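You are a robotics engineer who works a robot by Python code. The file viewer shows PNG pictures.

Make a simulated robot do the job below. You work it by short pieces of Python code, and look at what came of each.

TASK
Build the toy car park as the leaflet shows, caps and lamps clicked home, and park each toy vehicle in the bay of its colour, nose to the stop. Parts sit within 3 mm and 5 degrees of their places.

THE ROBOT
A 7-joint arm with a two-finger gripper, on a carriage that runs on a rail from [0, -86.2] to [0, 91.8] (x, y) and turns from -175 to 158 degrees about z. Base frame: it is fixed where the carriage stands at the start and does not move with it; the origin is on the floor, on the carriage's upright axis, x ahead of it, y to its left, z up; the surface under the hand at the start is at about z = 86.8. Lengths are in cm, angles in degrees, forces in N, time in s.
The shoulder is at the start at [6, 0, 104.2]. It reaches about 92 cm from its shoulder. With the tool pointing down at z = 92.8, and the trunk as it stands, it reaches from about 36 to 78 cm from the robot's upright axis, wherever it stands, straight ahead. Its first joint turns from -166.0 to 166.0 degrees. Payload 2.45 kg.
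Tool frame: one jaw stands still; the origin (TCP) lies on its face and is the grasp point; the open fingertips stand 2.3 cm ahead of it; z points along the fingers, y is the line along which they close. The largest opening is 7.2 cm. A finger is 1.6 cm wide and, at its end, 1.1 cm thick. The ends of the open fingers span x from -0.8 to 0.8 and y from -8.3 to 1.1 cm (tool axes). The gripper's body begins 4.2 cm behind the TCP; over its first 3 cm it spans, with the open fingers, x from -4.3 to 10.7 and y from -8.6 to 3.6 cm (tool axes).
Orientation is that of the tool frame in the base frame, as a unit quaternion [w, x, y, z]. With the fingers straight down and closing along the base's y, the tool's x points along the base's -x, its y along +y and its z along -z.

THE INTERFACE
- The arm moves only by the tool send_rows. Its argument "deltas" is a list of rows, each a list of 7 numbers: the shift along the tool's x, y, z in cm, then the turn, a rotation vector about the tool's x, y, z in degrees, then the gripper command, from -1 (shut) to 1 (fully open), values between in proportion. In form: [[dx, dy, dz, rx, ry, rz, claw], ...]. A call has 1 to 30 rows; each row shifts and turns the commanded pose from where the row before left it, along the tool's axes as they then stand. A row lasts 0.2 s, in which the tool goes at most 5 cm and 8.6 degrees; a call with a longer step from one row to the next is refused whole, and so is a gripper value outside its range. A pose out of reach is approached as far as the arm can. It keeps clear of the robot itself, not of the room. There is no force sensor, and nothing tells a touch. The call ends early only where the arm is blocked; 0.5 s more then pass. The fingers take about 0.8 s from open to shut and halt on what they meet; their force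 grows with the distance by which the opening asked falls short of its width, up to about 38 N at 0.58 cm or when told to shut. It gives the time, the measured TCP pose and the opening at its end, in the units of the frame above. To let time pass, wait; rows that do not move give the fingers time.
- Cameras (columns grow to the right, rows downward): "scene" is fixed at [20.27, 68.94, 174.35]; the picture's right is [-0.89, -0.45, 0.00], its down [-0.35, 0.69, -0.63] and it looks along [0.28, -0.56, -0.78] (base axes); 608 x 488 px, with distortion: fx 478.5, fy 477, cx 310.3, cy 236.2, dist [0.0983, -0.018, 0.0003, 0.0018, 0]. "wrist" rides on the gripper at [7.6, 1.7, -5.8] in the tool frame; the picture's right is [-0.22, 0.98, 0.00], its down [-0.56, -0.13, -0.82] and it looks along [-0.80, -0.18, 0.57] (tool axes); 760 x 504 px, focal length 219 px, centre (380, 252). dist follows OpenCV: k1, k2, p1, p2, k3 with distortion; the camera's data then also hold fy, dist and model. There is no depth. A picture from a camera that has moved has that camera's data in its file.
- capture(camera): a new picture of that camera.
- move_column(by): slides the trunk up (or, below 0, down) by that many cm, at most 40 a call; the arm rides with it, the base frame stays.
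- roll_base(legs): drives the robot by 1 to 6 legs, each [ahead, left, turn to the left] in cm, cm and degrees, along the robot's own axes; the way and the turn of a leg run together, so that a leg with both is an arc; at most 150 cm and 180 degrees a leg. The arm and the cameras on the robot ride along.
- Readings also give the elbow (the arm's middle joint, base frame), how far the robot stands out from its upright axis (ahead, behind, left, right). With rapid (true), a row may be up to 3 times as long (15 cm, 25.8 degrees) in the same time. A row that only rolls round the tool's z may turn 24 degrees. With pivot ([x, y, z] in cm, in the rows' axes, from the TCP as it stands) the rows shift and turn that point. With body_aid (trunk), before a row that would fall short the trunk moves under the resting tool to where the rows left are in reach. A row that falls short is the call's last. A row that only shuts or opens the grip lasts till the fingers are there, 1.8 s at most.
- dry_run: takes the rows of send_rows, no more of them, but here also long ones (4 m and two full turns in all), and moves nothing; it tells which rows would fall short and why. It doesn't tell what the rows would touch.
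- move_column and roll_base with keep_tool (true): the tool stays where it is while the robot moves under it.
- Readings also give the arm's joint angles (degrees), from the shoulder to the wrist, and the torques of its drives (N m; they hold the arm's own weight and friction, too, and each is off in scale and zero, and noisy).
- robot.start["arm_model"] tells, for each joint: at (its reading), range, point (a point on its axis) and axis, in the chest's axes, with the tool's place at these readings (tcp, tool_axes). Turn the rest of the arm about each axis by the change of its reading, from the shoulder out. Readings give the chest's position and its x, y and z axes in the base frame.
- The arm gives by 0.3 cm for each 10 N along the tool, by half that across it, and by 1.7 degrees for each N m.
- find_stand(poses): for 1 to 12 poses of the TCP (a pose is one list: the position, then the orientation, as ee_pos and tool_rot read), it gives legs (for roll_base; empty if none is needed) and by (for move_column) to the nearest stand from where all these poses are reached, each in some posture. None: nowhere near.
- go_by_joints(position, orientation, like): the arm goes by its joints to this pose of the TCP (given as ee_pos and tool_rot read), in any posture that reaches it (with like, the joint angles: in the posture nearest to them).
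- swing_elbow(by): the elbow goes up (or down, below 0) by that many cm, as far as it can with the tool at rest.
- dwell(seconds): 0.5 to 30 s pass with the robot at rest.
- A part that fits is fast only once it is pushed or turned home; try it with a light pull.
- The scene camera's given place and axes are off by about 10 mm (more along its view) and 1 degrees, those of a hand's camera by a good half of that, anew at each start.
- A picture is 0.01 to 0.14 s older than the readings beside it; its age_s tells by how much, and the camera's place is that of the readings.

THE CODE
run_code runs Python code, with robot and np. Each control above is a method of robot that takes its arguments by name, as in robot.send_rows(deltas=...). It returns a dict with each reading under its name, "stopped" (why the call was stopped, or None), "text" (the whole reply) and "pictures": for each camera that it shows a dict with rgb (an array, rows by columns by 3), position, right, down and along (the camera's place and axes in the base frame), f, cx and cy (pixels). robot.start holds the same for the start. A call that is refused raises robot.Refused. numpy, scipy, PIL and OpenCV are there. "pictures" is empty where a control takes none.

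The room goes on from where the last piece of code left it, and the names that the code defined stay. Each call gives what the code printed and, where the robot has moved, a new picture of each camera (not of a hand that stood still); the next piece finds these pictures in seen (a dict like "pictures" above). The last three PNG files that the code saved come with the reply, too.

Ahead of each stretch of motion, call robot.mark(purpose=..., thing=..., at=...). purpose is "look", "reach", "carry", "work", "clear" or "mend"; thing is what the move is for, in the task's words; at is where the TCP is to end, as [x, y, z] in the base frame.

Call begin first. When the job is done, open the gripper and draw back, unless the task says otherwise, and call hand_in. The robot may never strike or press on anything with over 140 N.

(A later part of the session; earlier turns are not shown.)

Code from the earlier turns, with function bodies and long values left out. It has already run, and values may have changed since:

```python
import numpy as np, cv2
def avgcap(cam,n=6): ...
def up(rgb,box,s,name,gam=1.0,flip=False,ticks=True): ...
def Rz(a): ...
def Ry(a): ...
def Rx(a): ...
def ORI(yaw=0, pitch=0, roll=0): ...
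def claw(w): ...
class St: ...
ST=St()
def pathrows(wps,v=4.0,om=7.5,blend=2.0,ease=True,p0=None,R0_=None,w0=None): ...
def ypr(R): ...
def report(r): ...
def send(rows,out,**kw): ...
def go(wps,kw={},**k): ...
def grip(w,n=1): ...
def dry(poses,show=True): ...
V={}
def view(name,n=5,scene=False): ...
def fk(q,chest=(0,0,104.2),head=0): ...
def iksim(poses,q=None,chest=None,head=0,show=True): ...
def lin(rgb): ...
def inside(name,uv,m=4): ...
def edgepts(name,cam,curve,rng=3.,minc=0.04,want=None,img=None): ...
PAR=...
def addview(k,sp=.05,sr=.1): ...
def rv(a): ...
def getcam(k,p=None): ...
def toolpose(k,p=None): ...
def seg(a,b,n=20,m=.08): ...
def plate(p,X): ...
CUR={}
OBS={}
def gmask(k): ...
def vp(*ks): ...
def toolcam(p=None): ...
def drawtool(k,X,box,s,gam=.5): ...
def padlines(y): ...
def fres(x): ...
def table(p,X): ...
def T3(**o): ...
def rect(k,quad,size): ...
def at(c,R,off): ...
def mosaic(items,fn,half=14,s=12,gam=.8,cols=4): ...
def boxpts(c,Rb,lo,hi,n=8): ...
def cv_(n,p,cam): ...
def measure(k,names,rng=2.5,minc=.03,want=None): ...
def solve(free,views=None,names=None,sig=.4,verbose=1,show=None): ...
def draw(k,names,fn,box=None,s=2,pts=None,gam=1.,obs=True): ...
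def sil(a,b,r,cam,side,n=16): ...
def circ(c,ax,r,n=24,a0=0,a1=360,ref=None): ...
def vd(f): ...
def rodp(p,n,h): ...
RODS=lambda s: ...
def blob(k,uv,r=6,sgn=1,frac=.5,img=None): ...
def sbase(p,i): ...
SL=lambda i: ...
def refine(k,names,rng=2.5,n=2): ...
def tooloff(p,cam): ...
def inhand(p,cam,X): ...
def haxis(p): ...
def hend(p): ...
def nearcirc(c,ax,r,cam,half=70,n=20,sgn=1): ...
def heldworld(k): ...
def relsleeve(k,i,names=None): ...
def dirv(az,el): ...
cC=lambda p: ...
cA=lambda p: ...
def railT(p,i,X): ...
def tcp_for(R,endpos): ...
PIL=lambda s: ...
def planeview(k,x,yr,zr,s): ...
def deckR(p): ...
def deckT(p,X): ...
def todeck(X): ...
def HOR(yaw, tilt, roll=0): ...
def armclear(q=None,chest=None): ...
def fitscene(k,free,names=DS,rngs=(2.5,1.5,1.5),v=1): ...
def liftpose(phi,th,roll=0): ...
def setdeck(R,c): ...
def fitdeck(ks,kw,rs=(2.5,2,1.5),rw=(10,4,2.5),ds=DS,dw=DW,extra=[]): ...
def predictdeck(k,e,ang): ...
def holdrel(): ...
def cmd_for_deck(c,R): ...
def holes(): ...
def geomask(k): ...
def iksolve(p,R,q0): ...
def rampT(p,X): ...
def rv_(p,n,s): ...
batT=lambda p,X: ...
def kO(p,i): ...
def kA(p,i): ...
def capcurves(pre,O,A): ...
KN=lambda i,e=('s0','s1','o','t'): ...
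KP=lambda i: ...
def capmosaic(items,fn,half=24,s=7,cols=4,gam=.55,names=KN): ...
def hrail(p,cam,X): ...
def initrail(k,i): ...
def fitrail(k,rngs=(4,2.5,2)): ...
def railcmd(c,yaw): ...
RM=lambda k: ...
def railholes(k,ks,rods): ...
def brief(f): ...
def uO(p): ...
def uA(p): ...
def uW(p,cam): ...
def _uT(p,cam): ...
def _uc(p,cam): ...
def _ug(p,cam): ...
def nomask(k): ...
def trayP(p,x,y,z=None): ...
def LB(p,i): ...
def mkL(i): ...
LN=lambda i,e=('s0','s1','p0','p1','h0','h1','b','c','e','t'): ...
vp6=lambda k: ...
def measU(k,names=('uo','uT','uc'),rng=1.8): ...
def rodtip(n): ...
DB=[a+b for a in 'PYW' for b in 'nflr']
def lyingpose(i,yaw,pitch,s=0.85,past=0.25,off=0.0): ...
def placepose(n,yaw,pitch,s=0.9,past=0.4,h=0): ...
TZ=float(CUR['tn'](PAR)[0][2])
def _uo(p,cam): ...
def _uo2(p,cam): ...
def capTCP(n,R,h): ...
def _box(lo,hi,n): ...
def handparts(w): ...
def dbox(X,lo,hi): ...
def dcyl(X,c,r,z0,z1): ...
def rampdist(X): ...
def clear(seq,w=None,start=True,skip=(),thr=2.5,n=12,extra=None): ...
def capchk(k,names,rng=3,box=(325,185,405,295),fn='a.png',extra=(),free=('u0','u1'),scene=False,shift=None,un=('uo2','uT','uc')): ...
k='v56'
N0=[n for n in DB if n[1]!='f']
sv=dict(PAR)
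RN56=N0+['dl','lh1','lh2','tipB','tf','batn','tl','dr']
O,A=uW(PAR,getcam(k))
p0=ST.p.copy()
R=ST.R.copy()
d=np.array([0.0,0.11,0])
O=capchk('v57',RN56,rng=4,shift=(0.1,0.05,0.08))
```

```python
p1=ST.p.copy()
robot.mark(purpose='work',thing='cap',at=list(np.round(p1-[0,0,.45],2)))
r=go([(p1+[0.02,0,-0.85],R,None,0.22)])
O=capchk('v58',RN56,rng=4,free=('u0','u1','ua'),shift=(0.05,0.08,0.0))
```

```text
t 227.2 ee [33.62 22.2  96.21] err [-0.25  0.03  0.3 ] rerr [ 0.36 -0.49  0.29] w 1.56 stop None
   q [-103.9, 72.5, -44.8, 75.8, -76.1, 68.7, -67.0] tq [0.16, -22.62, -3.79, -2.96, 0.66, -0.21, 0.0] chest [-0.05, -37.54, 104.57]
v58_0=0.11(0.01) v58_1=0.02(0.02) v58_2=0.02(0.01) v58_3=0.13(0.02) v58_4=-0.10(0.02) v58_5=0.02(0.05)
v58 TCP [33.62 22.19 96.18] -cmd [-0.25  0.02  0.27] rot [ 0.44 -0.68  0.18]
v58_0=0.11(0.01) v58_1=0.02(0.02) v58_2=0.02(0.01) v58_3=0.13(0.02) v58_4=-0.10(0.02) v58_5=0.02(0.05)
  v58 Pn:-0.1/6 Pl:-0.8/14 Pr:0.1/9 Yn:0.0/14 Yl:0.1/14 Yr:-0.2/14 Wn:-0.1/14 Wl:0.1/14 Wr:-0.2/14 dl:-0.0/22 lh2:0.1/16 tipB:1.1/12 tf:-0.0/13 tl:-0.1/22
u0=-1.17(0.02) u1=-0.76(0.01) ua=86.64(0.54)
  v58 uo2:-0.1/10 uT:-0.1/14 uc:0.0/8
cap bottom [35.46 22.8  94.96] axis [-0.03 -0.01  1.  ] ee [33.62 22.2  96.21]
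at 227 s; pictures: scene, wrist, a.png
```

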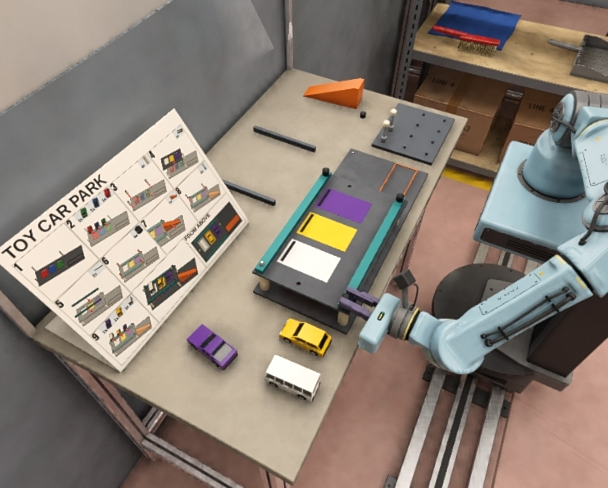

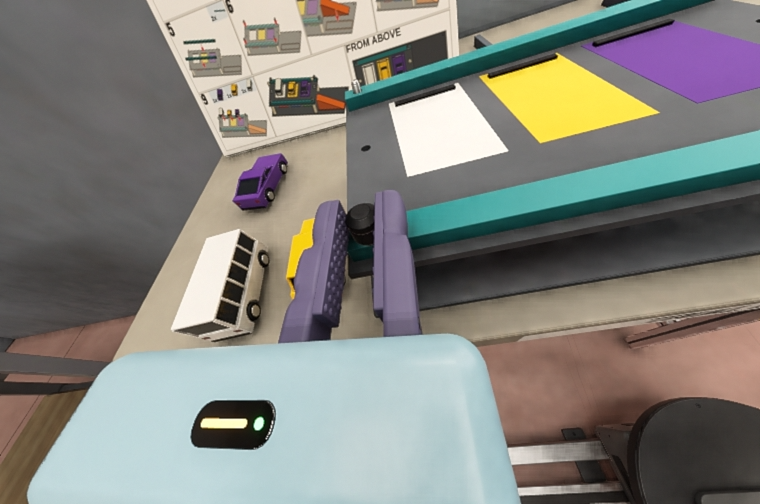

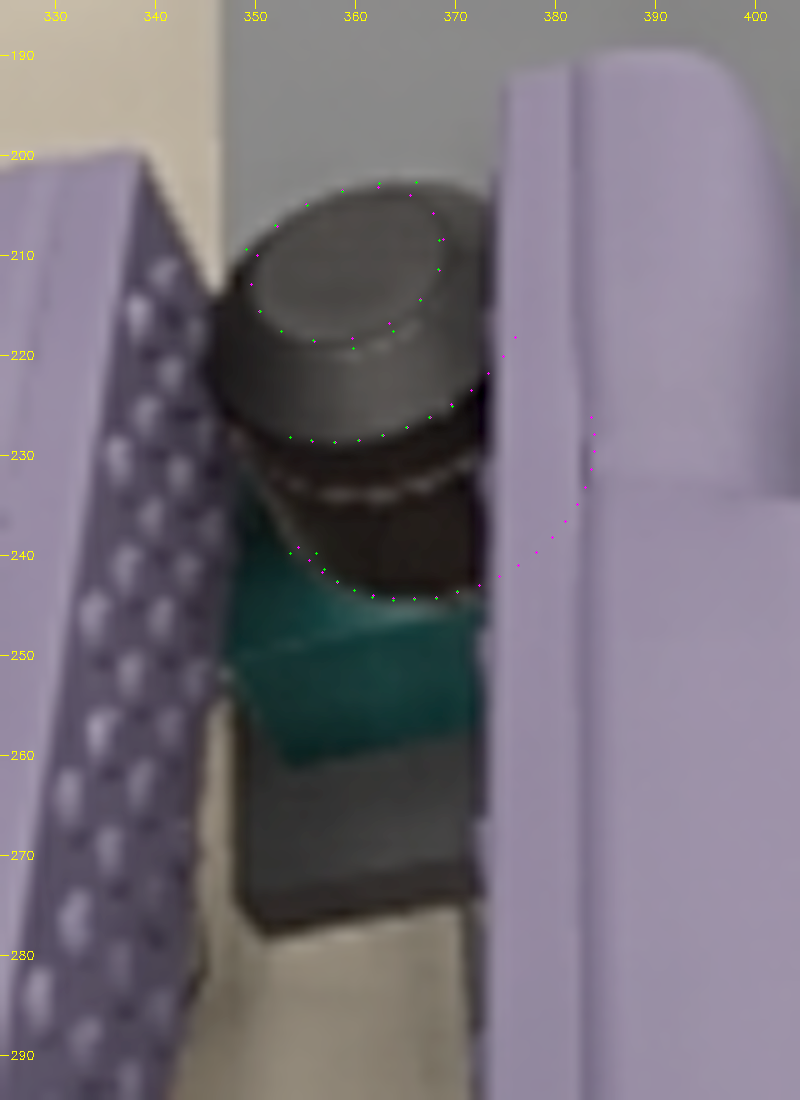

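```python
r=go([(ST.p+[0,0,-0.3],R,None,0.15)])
O=capchk('v59',RN56,rng=4,free=('u0','u1','ua'),shift=(0.05,0.08,0.0))
```

```text
t 228.3 ee [33.57 22.21 96.22] err [-0.3   0.04  0.61] rerr [ 0.75 -0.83  0.04] w 1.62 stop None
   q [-103.9, 72.9, -44.9, 75.6, -76.2, 68.8, -66.5] tq [-0.82, -18.07, -0.83, -1.35, 1.56, -0.49, 0.02] chest [-0.12, -37.63, 104.48]
v59_0=0.15(0.01) v59_1=-0.00(0.02) v59_2=0.06(0.01) v59_3=0.18(0.02) v59_4=-0.09(0.02) v59_5=-0.03(0.05)
v59 TCP [33.6  22.18 96.08] -cmd [-0.27  0.01  0.47] rot [ 0.78 -1.03  0.17]
v59_0=0.15(0.01) v59_1=-0.00(0.02) v59_2=0.06(0.01) v59_3=0.18(0.02) v59_4=-0.09(0.02) v59_5=-0.03(0.05)
  v59 Pn:-0.7/5 Pl:-0.8/14 Pr:0.2/8 Yn:0.1/14 Yl:0.1/14 Yr:-0.1/14 Wn:-0.0/14 Wl:0.1/14 Wr:-0.2/14 dl:-0.1/23 lh2:0.1/16 tipB:1.0/12 tf:-0.0/13 tl:-0.1/24
u0=-1.09(0.02) u1=-0.78(0.01) ua=87.18(0.58)
  v59 uo2:0.0/11 uT:-0.0/14 uc:-0.0/9
cap bottom [35.45 22.83 94.95] axis [-0.02 -0.01  1.  ] ee [33.57 22.21 96.22]
at 228 s; pictures: scene, wrist, a.png
```

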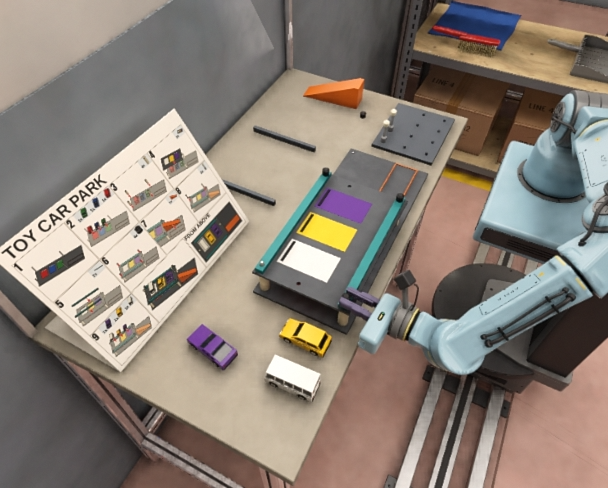

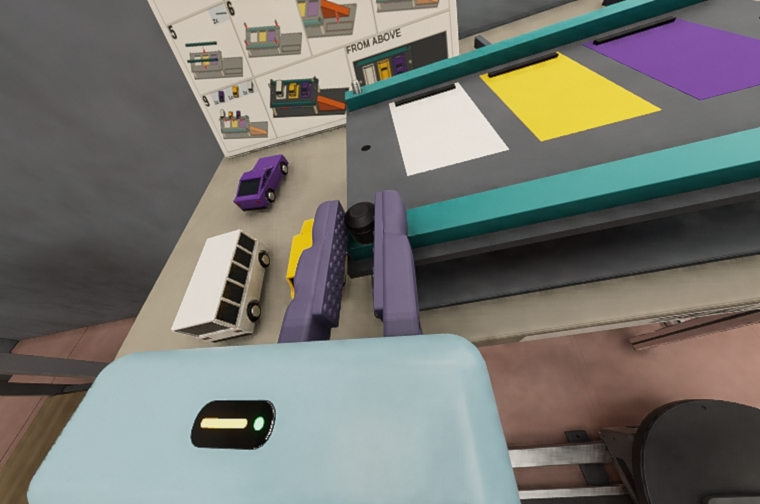

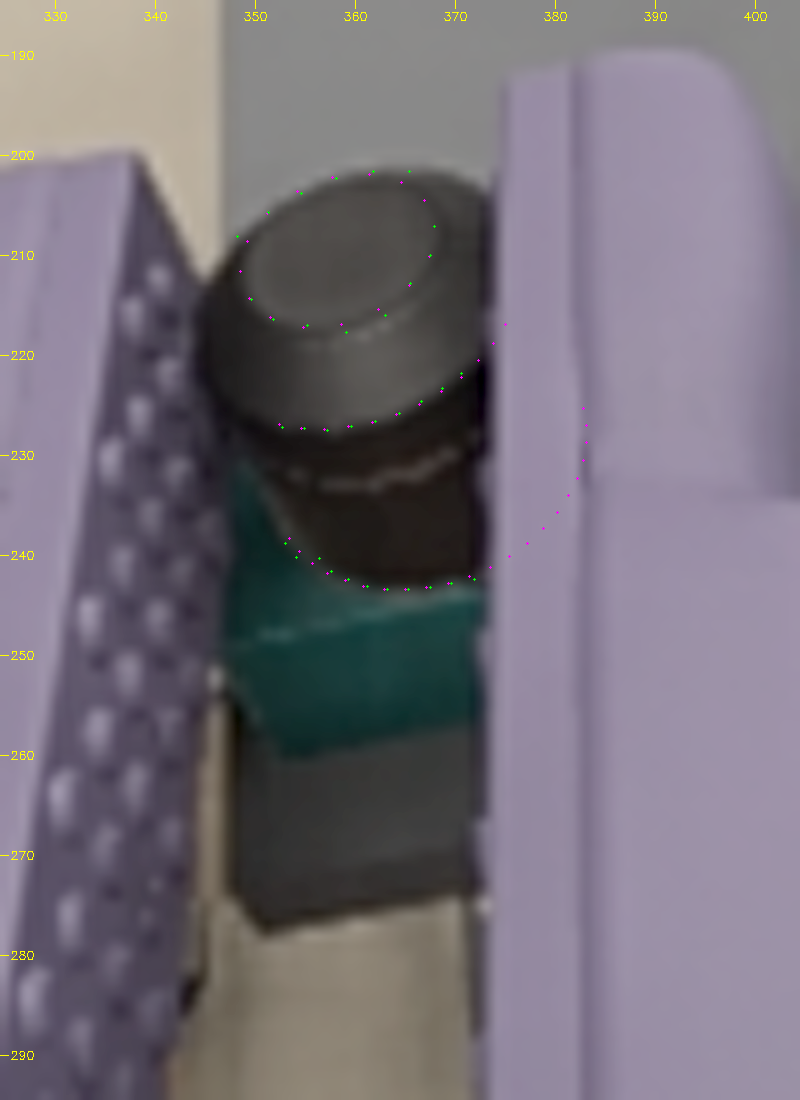

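```python
pp=ST.p.copy(); seatz=96.29
r=go([(np.array([pp[0],pp[1],seatz+0.27]),R,None,0.3)])
O=capchk('v60',RN56,rng=4,free=('u0','u1','ua'),shift=(0.05,0.08,0.0))
```

```text
t 229.6 ee [33.58 22.22 96.24] err [-0.29  0.05 -0.32] rerr [-0.02  0.18  0.22] w 1.57 stop None
   q [-103.8, 72.1, -44.4, 76.1, -75.8, 68.4, -67.4] tq [-0.8, -31.33, -10.25, -5.23, -1.3, 1.09, 0.08] chest [0.09, -37.52, 104.29]
v60_0=0.14(0.01) v60_1=-0.06(0.02) v60_2=-0.05(0.01) v60_3=0.14(0.02) v60_4=-0.19(0.02) v60_5=0.07(0.05)
v60 TCP [33.61 22.2  96.1 ] -cmd [-0.26  0.03 -0.46] rot [0.13 0.03 0.17]
v60_0=0.14(0.01) v60_1=-0.06(0.02) v60_2=-0.05(0.01) v60_3=0.14(0.02) v60_4=-0.19(0.02) v60_5=0.07(0.05)
  v60 Pn:-0.0/6 Pl:-0.8/14 Pr:0.1/9 Yn:0.1/14 Yl:0.1/14 Yr:-0.1/14 Wn:-0.0/14 Wl:0.1/14 Wr:-0.2/14 dl:-0.0/22 lh2:0.0/16 tipB:1.0/10 tf:-0.0/11 tl:-0.1/24
u0=-1.04(0.02) u1=-0.75(0.01) ua=86.14(0.55)
  v60 uo2:0.0/10 uT:-0.1/14 uc:-0.0/9
cap bottom [35.44 22.81 94.98] axis [-0.02 -0.    1.  ] ee [33.58 22.22 96.24]
at 230 s; pictures: scene, wrist, a.png
```

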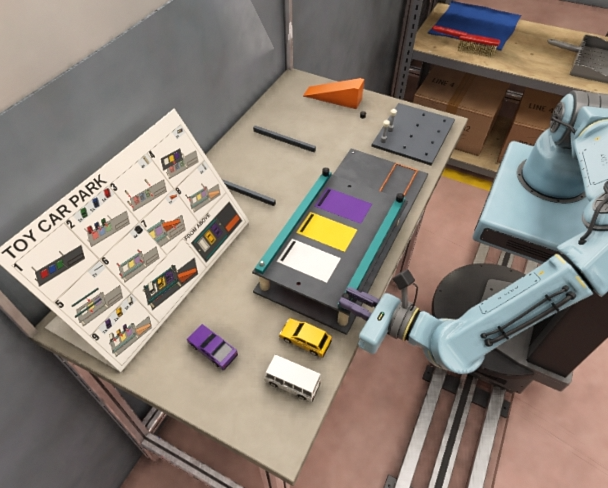

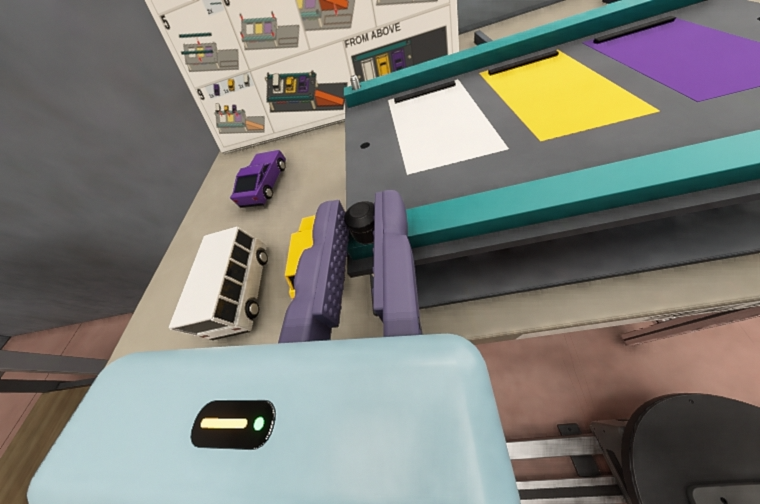

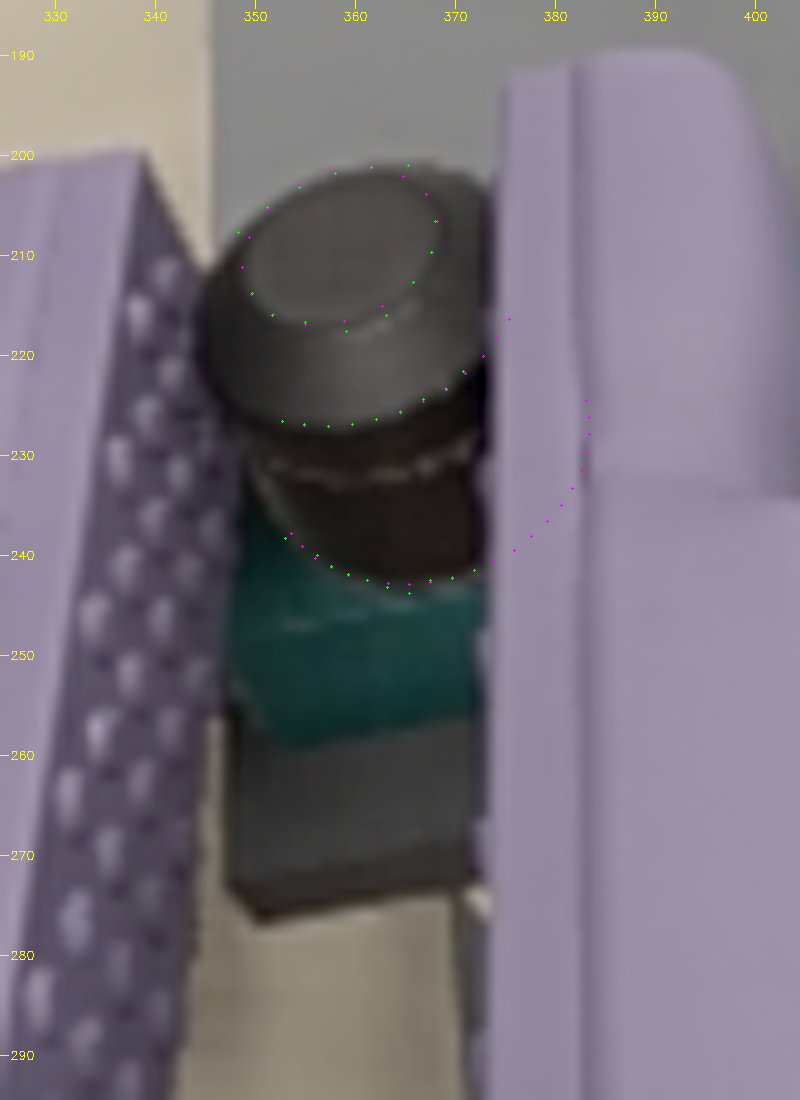

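```python
def uppose(c,zb,yaw,pitch,off=0.0,h=0.25):
    R=ORI(yaw,pitch); s=np.sin(np.radians(abs(pitch)))
    g=np.array([c[0],c[1],zb+h+0.8*s])   # point of the cap axis on the fingertip edge
    return g-R@np.array([0,-0.8-off,2.3]),R
for pit in (12,15,20):
    p1_,R1=uppose(kO(PAR,1),86.05,-50,pit,off=.45)
    pB,RB=uppose(rodtip('B'),94.9,45,pit)
    print('pitch',pit); clear([(p1_+[0,0,5],R1),(p1_,R1)],w=2.6,start=False); clear([(pB+[0,0,3],RB),(pB,RB)],w=1.6,start=False,skip=('capB',))
    iksim([((31,15,102),ORI(160,-70)),((38,-5,104),ORI(90,-30)),((50,-28,103),ORI(0,0)),(p1_+[0,0,6],R1),(p1_,R1),(p1_+[0,0,12],ORI(-40,pit)),((54,0,102),ORI(15,pit)),(pB+[0,0,3],RB),(pB,RB)])
```

```text
pitch 12
fing-table 0.25@1.0; motor-ramp 1.31@1.0; cam-L1 2.31@0.8
fing-railF 0.35@1.0; fing-deck 1.54@1.0
[ 31.  15. 102.] [160. -70.   0.] q [-104.   55.  -39.   85.  -64.   76.  -80.] elb [  0.  -3. 125.] err 0.0 
[ 38.  -5. 104.] [ 90. -30.  -0.] q [-77.  37. -37.  97. -27.  88. -73.] elb [ 14. -12. 135.] err 0.0 
[ 50. -28. 103.] [ 0. -0.  0.] q [-54.  33. -57. 111.  16.  64. -37.] elb [ 23. -20. 137.] err 0.0 
[ 58.7  -39.8   94.72] [-50.  12.   0.] q [-41.  54. -64. 105.  41.  56. -11.] elb [ 34. -18. 127.] err 0.0 
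[ 58.7  -39.8   88.72] [-50.  12.   0.] q [-38.  59. -59. 106.  50.  50. -14.] elb [ 36. -18. 124.] err 0.0 
[ 58.7  -39.8  100.72] [-40.  12.   0.] q [-42.  47. -65. 103.  32.  60. -18.] elb [ 31. -20. 131.] err 0.0 
[ 54.   0. 102.] [15. 12.  0.] q [-69.  48. -53.  84.  24.  65. -23.] elb [ 20.  -9. 130.] err 0.0 
[ 52.53  23.03 100.57] [45. 12.  0.] q [-56.  77. -44.   8.   9. 104. -28.] elb [ 31.  -6. 111.] err 0.6 
[52.53 23.03 97.57] [45. 12.  0.] q [-56.  77. -32.  12.   1.  97. -25.] elb [ 30.  -5. 110.] err 0.0 
pitch 15
fing-table 0.25@1.0; motor-ramp 1.69@1.0; cam-L1 2.28@0.6
fing-railF 0.35@1.0; fing-deck 1.54@1.0
[ 31.  15. 102.] [160. -70.   0.] q [-104.   55.  -39.   85.  -64.   76.  -80.] elb [  0.  -3. 125.] err 0.0 
[ 38.  -5. 104.] [ 90. -30.  -0.] q [-77.  37. -37.  97. -27.  88. -73.] elb [ 14. -12. 135.] err 0.0 
[ 50. -28. 103.] [ 0. -0.  0.] q [-54.  33. -57. 111.  16.  64. -37.] elb [ 23. -20. 137.] err 0.0 
[ 58.63 -39.71  94.73] [-50.  15.   0.] q [-43.  54. -65. 107.  43.  53. -10.] elb [ 33. -17. 127.] err 0.0 
[ 58.63 -39.71  88.73] [-50.  15.   0.] q [-40.  59. -59. 108.  52.  46. -13.] elb [ 36. -17. 124.] err 0.0 
[ 58.63 -39.71 100.73] [-40.  15.   0.] q [-44.  47. -66. 105.  35.  56. -17.] elb [ 31. -19. 131.] err 0.0 
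[ 54.   0. 102.] [15. 15.  0.] q [-71.  48. -54.  87.  26.  60. -23.] elb [ 19.  -9. 130.] err 0.0 
[ 52.45  22.95 100.58] [45. 15. -0.] q [-61.  71. -44.  26.  15.  89. -28.] elb [ 27.  -4. 115.] err 0.0 
[52.45 22.95 97.58] [45. 15. -0.] q [-63.  71. -43.  32.  18.  83. -28.] elb [ 26.  -4. 115.] err 0.0 
pitch 20
fing-table 0.25@1.0; cam-L1 2.28@0.7; motor-ramp 2.33@1.0
fing-railF 0.35@1.0; fing-deck 1.54@1.0
[ 31.  15. 102.] [160. -70.   0.] q [-104.   55.  -39.   85.  -64.   76.  -80.] elb [  0.  -3. 125.] err 0.0 
[ 38.  -5. 104.] [ 90. -30.  -0.] q [-77.  37. -37.  97. -27.  88. -73.] elb [ 14. -12. 135.] err 0.0 
[ 50. -28. 103.] [ 0. -0.  0.] q [-54.  33. -57. 111.  16.  64. -37.] elb [ 23. -20. 137.] err 0.0 
[ 58.5  -39.57  94.73] [-50.  20.   0.] q [-45.  55. -66. 109.  46.  46.  -9.] elb [ 32. -16. 126.] err 0.0 
[ 58.5  -39.57  88.73] [-50.  20.   0.] q [-42.  59. -59. 110.  56.  40. -12.] elb [ 35. -16. 124.] err 0.0 
[ 58.5  -39.57 100.73] [-40.  20.   0.] q [-46.  47. -68. 108.  39.  49. -16.] elb [ 30. -18. 131.] err 0.0 
[ 54.   0. 102.] [15. 20.  0.] q [-73.  47. -55.  90.  31.  52. -22.] elb [ 18.  -9. 130.] err 0.0 
[ 52.31  22.81 100.58] [45. 20. -0.] q [-66.  66. -45.  41.  22.  75. -28.] elb [ 24.  -4. 118.] err 0.0 
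[52.31 22.81 97.58] [45. 20. -0.] q [-67.  67. -44.  44.  24.  70. -28.] elb [ 24.  -3. 118.] err 0.0
at 230 s; pictures: none, as the robot has not moved
```

```python
R=ST.R.copy(); pp=ST.p.copy(); pp[2]=96.28
p1_,R1=uppose(kO(PAR,1),86.05,-55,20,off=.45)
bo=np.array([.2,-.05,.05])
pre=p1_+bo-R1[:,2]*3.6
a=pp+R[:,1]*0.25+[0,0,0.3]; b=a+[0,0,2.2]-R[:,2]*0.8
seq=[(b+[-0.5,-4,3],ORI(160,-70),2.6),((39,-5,104),ORI(90,-30),2.6),((51,-28,102.5),ORI(-5,5),2.6),(pre+[-0.5,1,4.5],ORI(-50,19),2.6),(pre,R1,2.6)]
clear([(a,R),(b,R)]+seq,w=2.6,skip=('capD',)); iksim([(s[0],s[1]) for s in seq])
robot.mark(purpose='clear',thing='cap',at=list(np.round(b,2)))
r=go([(pp,R,None,0.3)])
r=grip(2.6)
r=go([(a,R,2.6,0.5),(b,R,2.6)])
robot.mark(purpose='reach',thing='cap',at=list(np.round(p1_,2)))
r=go(seq)
k='v61'; view(k,scene=True); V['S18']=dict(rgb=V[k]['scene']); addview(k,.2,.2); geomask(k)
RM=['m_hb','m_ht','m_lt','m_k','m_hbhtl','m_hbhtr','m_kltl','m_hblbl','m_htkl']
draw(k,KN(1)+RM+['tr','tf','yf','yr']+LN(2),'a.png',s=2,obs=False,gam=.8)
up(V[k]['scene'],(240,40,480,340),3.3,'b.png',gam=.8)
```

```text
fing-railN 0.86@0.0; fing-deck 2.05@0.0
[ 32.56  17.99 101.81] [160. -70.   0.] q [-100.   59.  -38.   76.  -64.   79.  -85.] elb [  2.  -1. 123.] err 0.0 
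[ 39.  -5. 104.] [ 90. -30.  -0.] q [-76.  37. -37.  95. -27.  89. -74.] elb [ 15. -12. 135.] err 0.0 
[ 51.  -28.  102.5] [-5.  5.  0.] q [-54.  33. -57. 113.  21.  57. -32.] elb [ 22. -20. 137.] err 0.0 
[ 57.62 -37.65  96.67] [-50.  19.  -0.] q [-48.  52. -67. 109.  41.  48.  -4.] elb [ 31. -15. 128.] err 0.0 
[ 58.12 -38.65  92.17] [-55.  20.   0.] q [-46.  57. -64. 109.  47.  45.  -2.] elb [ 33. -15. 125.] err 0.0 
t 230.4 ee [33.57 22.22 96.23] err [-0.3   0.05 -0.05] rerr [0.14 0.09 0.05] w 1.57 stop None
   q [-103.8, 72.2, -44.5, 76.0, -75.9, 68.4, -67.2] tq [-0.95, -26.74, -7.64, -4.25, -0.5, 0.85, 0.12] chest [0.07, -37.55, 104.32]
t 231.0 ee [33.56 22.11 96.17] err [-0.31 -0.06 -0.11] rerr [0.14 0.01 0.38] w 2.56 stop None
   q [-103.9, 72.2, -44.5, 76.1, -75.9, 68.4, -67.1] tq [-0.05, -27.32, -7.85, -4.56, -0.63, 0.49, 0.04] chest [0.06, -37.57, 104.31]
t 232.3 ee [32.85 21.99 98.72] err [-0.21 -0.   -0.09] rerr [ 0.13 -0.15  0.05] w 2.56 stop None
   q [-104.5, 68.4, -43.5, 77.9, -78.4, 69.9, -68.5] tq [0.04, -26.72, -8.06, -5.23, -0.65, 0.48, 0.1] chest [-0.03, -37.56, 104.13]
t 241.2 ee [ 57.82 -38.52  92.16] err [-0.3   0.13 -0.01] rerr [ 0.06 -0.14  0.13] w 2.56 stop None
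   q [-45.4, 56.0, -62.6, 110.0, 46.6, 42.8, -0.7] tq [0.34, -20.65, -7.56, -4.0, -0.11, -0.4, -0.14] chest [-0.06, -37.49, 104.26]
at 241 s; pictures: scene, wrist, a.png, b.png
```

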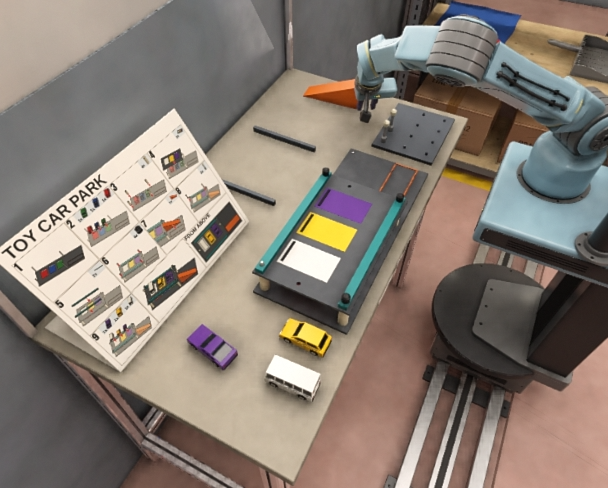

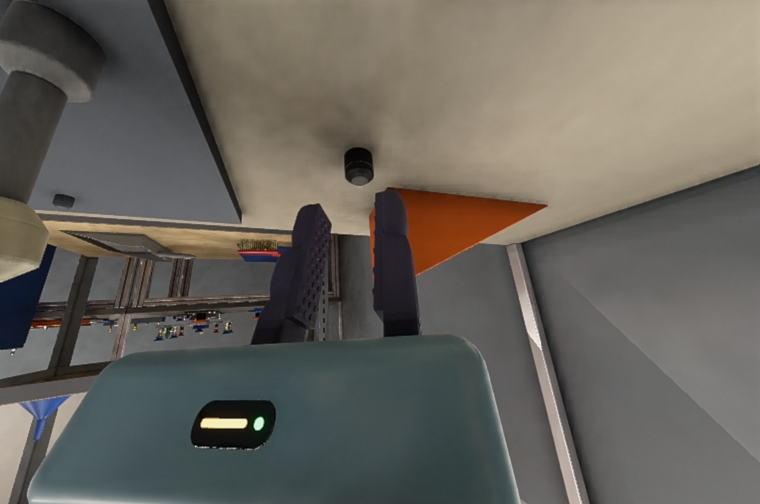

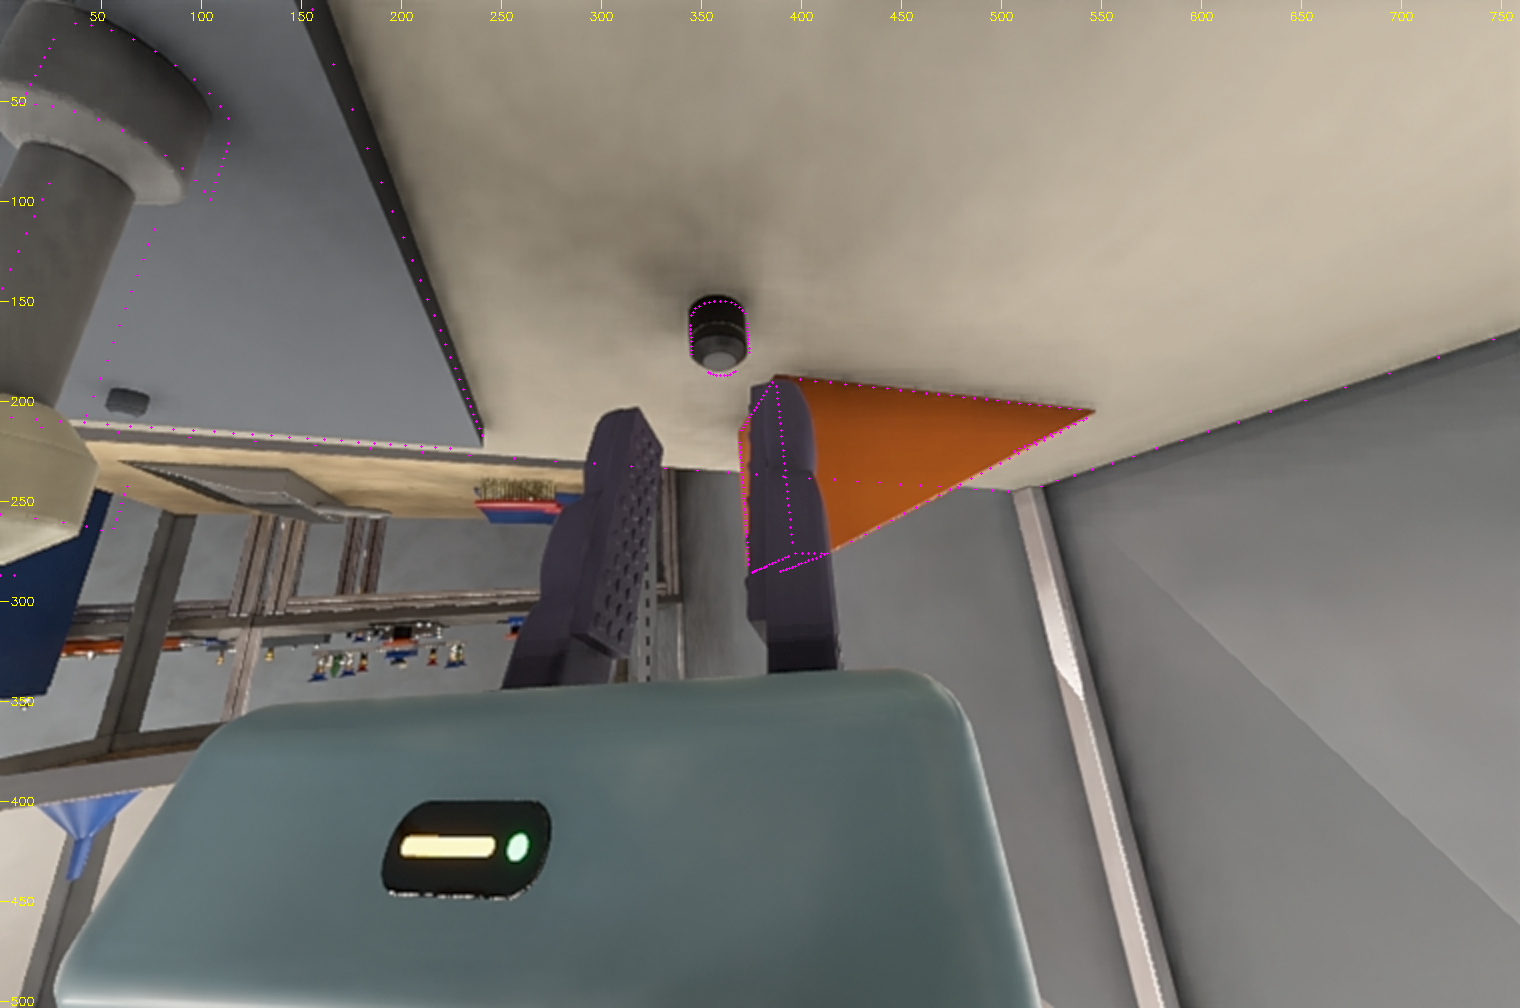

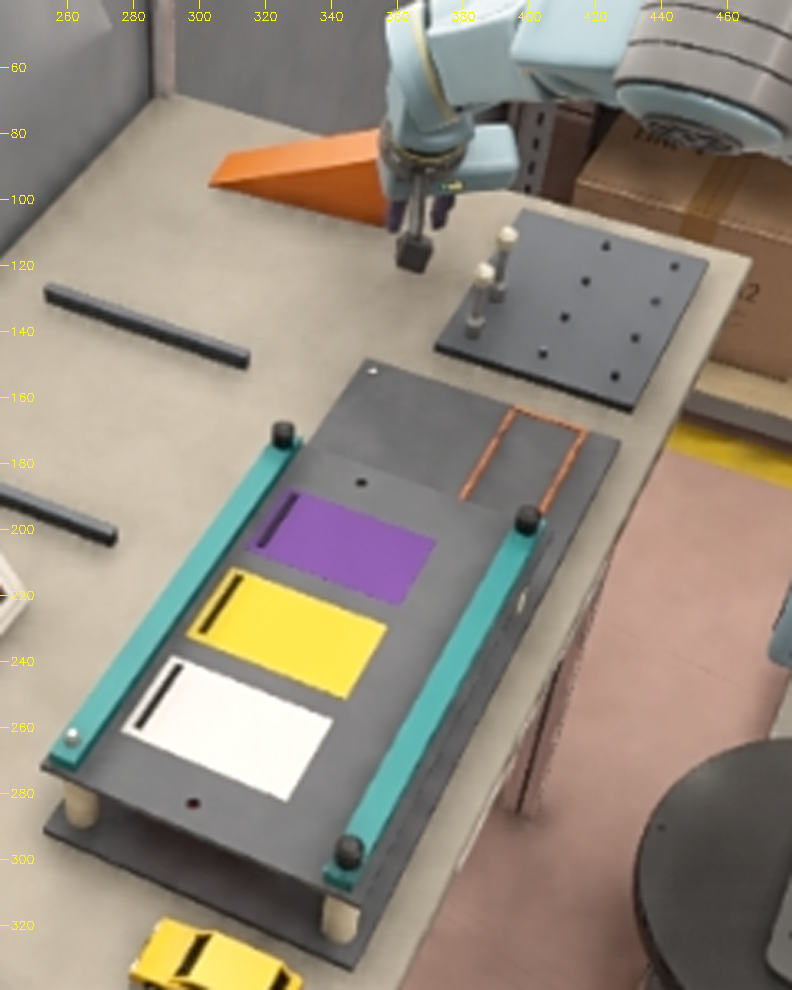

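```python
k='v61'
CUR['yfb']=lambda p: seg(trayP(p,p['y_x1'],p['y_y0'],TZ),trayP(p,p['y_x1'],p['y_y1'],TZ),30)
PAR['v61_0']=0.15
N61=['tr','tf','yf','yfb','yr','m_hblbl','m_kltl']+LN(2,('s0','s1','p0','p1','c'))
refine(k,['tr','tf','m_hblbl','m_kltl']+LN(2,('s0','s1','p0','p1')),rng=6,n=3)
tp,tR=refine(k,N61,rng=2.5,n=2); solve(vp6(k),views=[k],verbose=2)
print('ee',V[k]['ee'])
for _ in range(3):
    measure(k,KN(1,('s0','s1','o','T')),rng=3 if _==0 else 2)
    solve(['k1x','k1y'],names=KN(1,('s0','s1','o','T')),views=[k],verbose=2 if _==2 else 0)
print('cap in tool',(kO(PAR,1)-tp)@tR,kA(PAR,1)@tR)
draw(k,KN(1,('s0','s1','o','T')),'a.png',box=(330,135,390,195),s=14,gam=.55)
draw(k,N61,'b.png',box=(0,0,760,330),s=2,gam=.8)
```

```text
v61_0=0.14(0.04) v61_1=-0.14(0.03) v61_2=0.00(0.02) v61_3=-0.10(0.06) v61_4=-0.02(0.04) v61_5=0.09(0.11)
v61 TCP [ 57.89 -38.71  92.14] -cmd [-0.23 -0.06 -0.03] rot [-0.05 -0.08  0.23]
v61_0=0.14(0.02) v61_1=-0.13(0.01) v61_2=-0.00(0.02) v61_3=-0.09(0.05) v61_4=-0.04(0.03) v61_5=0.08(0.05)
v61 TCP [ 57.89 -38.7   92.13] -cmd [-0.23 -0.05 -0.03] rot [-0.03 -0.1   0.22]
v61_0=0.14(0.02) v61_1=-0.13(0.01) v61_2=-0.00(0.02) v61_3=-0.09(0.05) v61_4=-0.04(0.03) v61_5=0.08(0.05)
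  v61 tr:0.3/15 tf:-0.0/16 m_hblbl:-0.0/22 m_kltl:-0.1/24 L2s0:-0.0/4 L2p0:0.0/12 yf:-0.1/22 yfb:0.1/21 yr:-0.1/19 L2c:-0.3/8
ee [ 57.82 -38.52  92.16]
k1x=58.09(0.01) k1y=-40.93(0.01)
  v61 k1s0:-0.2/8 k1s1:0.3/8 k1o:-0.1/14 k1T:-0.0/15
cap in tool [ 0.27 -1.13  6.36] [-0.34  0.   -0.94]
at 241 s; pictures: a.png, b.png
```

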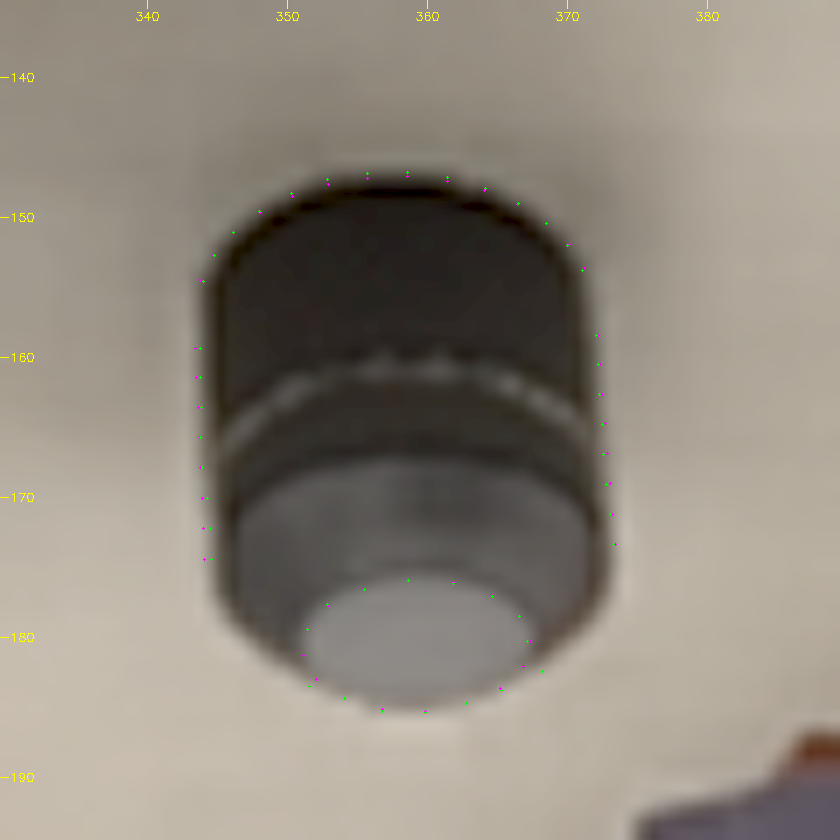

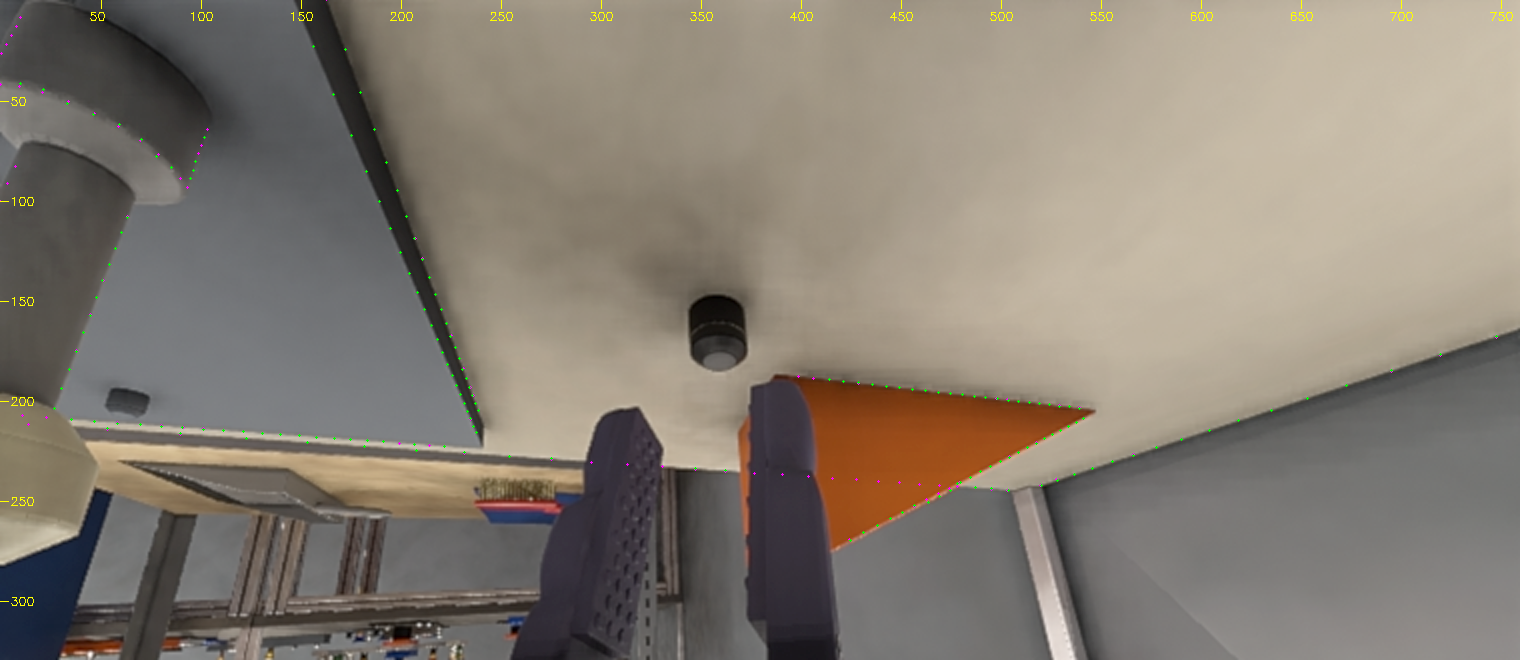

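```python
off=ST.p-tp
def uppose2(c,zb,yaw,pitch,off=0.0,h=0.25,x=0.2):
    R=ORI(yaw,pitch); s=np.sin(np.radians(abs(pitch)))
    g=np.array([c[0],c[1],zb+h+(0.8-x)*s])
    return g-R@np.array([x,-0.8-off,2.3]),R
pf_,Rf=uppose2(kO(PAR,1),86.05,-55,20,off=0.02)
pm,_=uppose2(kO(PAR,1),86.05,-55,20,off=0.35)
clear([(pm-Rf[:,2]*.5,Rf),(pf_,Rf)],w=2.6)
r=go([(pm+off-Rf[:,2]*0.5,Rf,2.6,2.0),(pf_+off,Rf,2.3,0.5)])
r=grip(0.9)
k='g13'; view(k,scene=True); addview(k,.2,.2); geomask(k)
for i in range(6): PAR['g13_%d'%i]=PAR['v61_%d'%i]*.7
N13=['tr','tf','yf','yfb','m_hblbl','m_kltl']+LN(2,('s0','s1','p0','p1'))
refine(k,['tr','tf','m_hblbl','m_kltl']+LN(2,('s0','s1','p0','p1')),rng=5,n=3)
tp,tR=refine(k,N13,rng=2.5,n=2); solve(vp6(k),views=[k],verbose=2)
u=(kO(PAR,1)-tp)@tR; a=kA(PAR,1)@tR; print('ee',V[k]['ee'],'cap in tool',u,a)
PAR.update(u0=u[0],u1=u[1],u2=u[2],ua=-20.0,ub=0.0)
draw(k,['uo','uT','uc'],'a.png',box=(325,175,395,245),s=12,gam=.55,obs=False)
draw(k,N13,'b.png',s=2,gam=.8)
```

```text
fing-table 0.25@2.0; motor-ramp 2.09@2.0
t 242.4 ee [ 58.35 -39.71  88.65] err [-0.3   0.21 -0.12] rerr [ 0.11 -0.04  0.12] w 2.31 stop None
   q [-41.6, 58.3, -58.3, 109.3, 51.4, 39.0, -2.8] tq [0.21, -20.76, -7.65, -3.84, -0.08, -0.49, -0.14] chest [-0.06, -37.48, 104.26]
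t 243.2 ee [ 58.36 -39.77  88.78] err [-0.29  0.15  0.01] rerr [ 0.11 -0.04  0.12] w 1.57 stop None
   q [-41.5, 58.4, -58.2, 109.3, 51.5, 38.9, -2.8] tq [0.06, -21.6, -7.71, -3.84, -0.02, -0.46, -0.12] chest [-0.06, -37.48, 104.26]
g13_0=-0.04(0.12) g13_1=-0.06(0.07) g13_2=0.19(0.05) g13_3=-0.00(0.11) g13_4=0.05(0.04) g13_5=-0.05(0.14)
g13 TCP [ 58.37 -39.83  88.73] -cmd [-0.27  0.09 -0.03] rot [0.07 0.   0.2 ]
g13_0=0.05(0.02) g13_1=-0.12(0.02) g13_2=0.14(0.02) g13_3=-0.09(0.07) g13_4=0.03(0.04) g13_5=0.04(0.07)
g13 TCP [ 58.47 -39.89  88.7 ] -cmd [-0.17  0.03 -0.07] rot [-0.01 -0.01  0.3 ]
g13_0=0.05(0.02) g13_1=-0.12(0.02) g13_2=0.14(0.02) g13_3=-0.09(0.07) g13_4=0.03(0.04) g13_5=0.04(0.07)
  g13 tr:0.1/5 tf:-0.0/14 m_hblbl:-0.0/22 m_kltl:-0.1/24 yf:0.0/22 yfb:-0.0/22
ee [ 58.36 -39.77  88.78] cap in tool [ 0.31 -0.91  2.69] [-0.34  0.   -0.94]
at 243 s; pictures: scene, wrist, a.png, b.png
```

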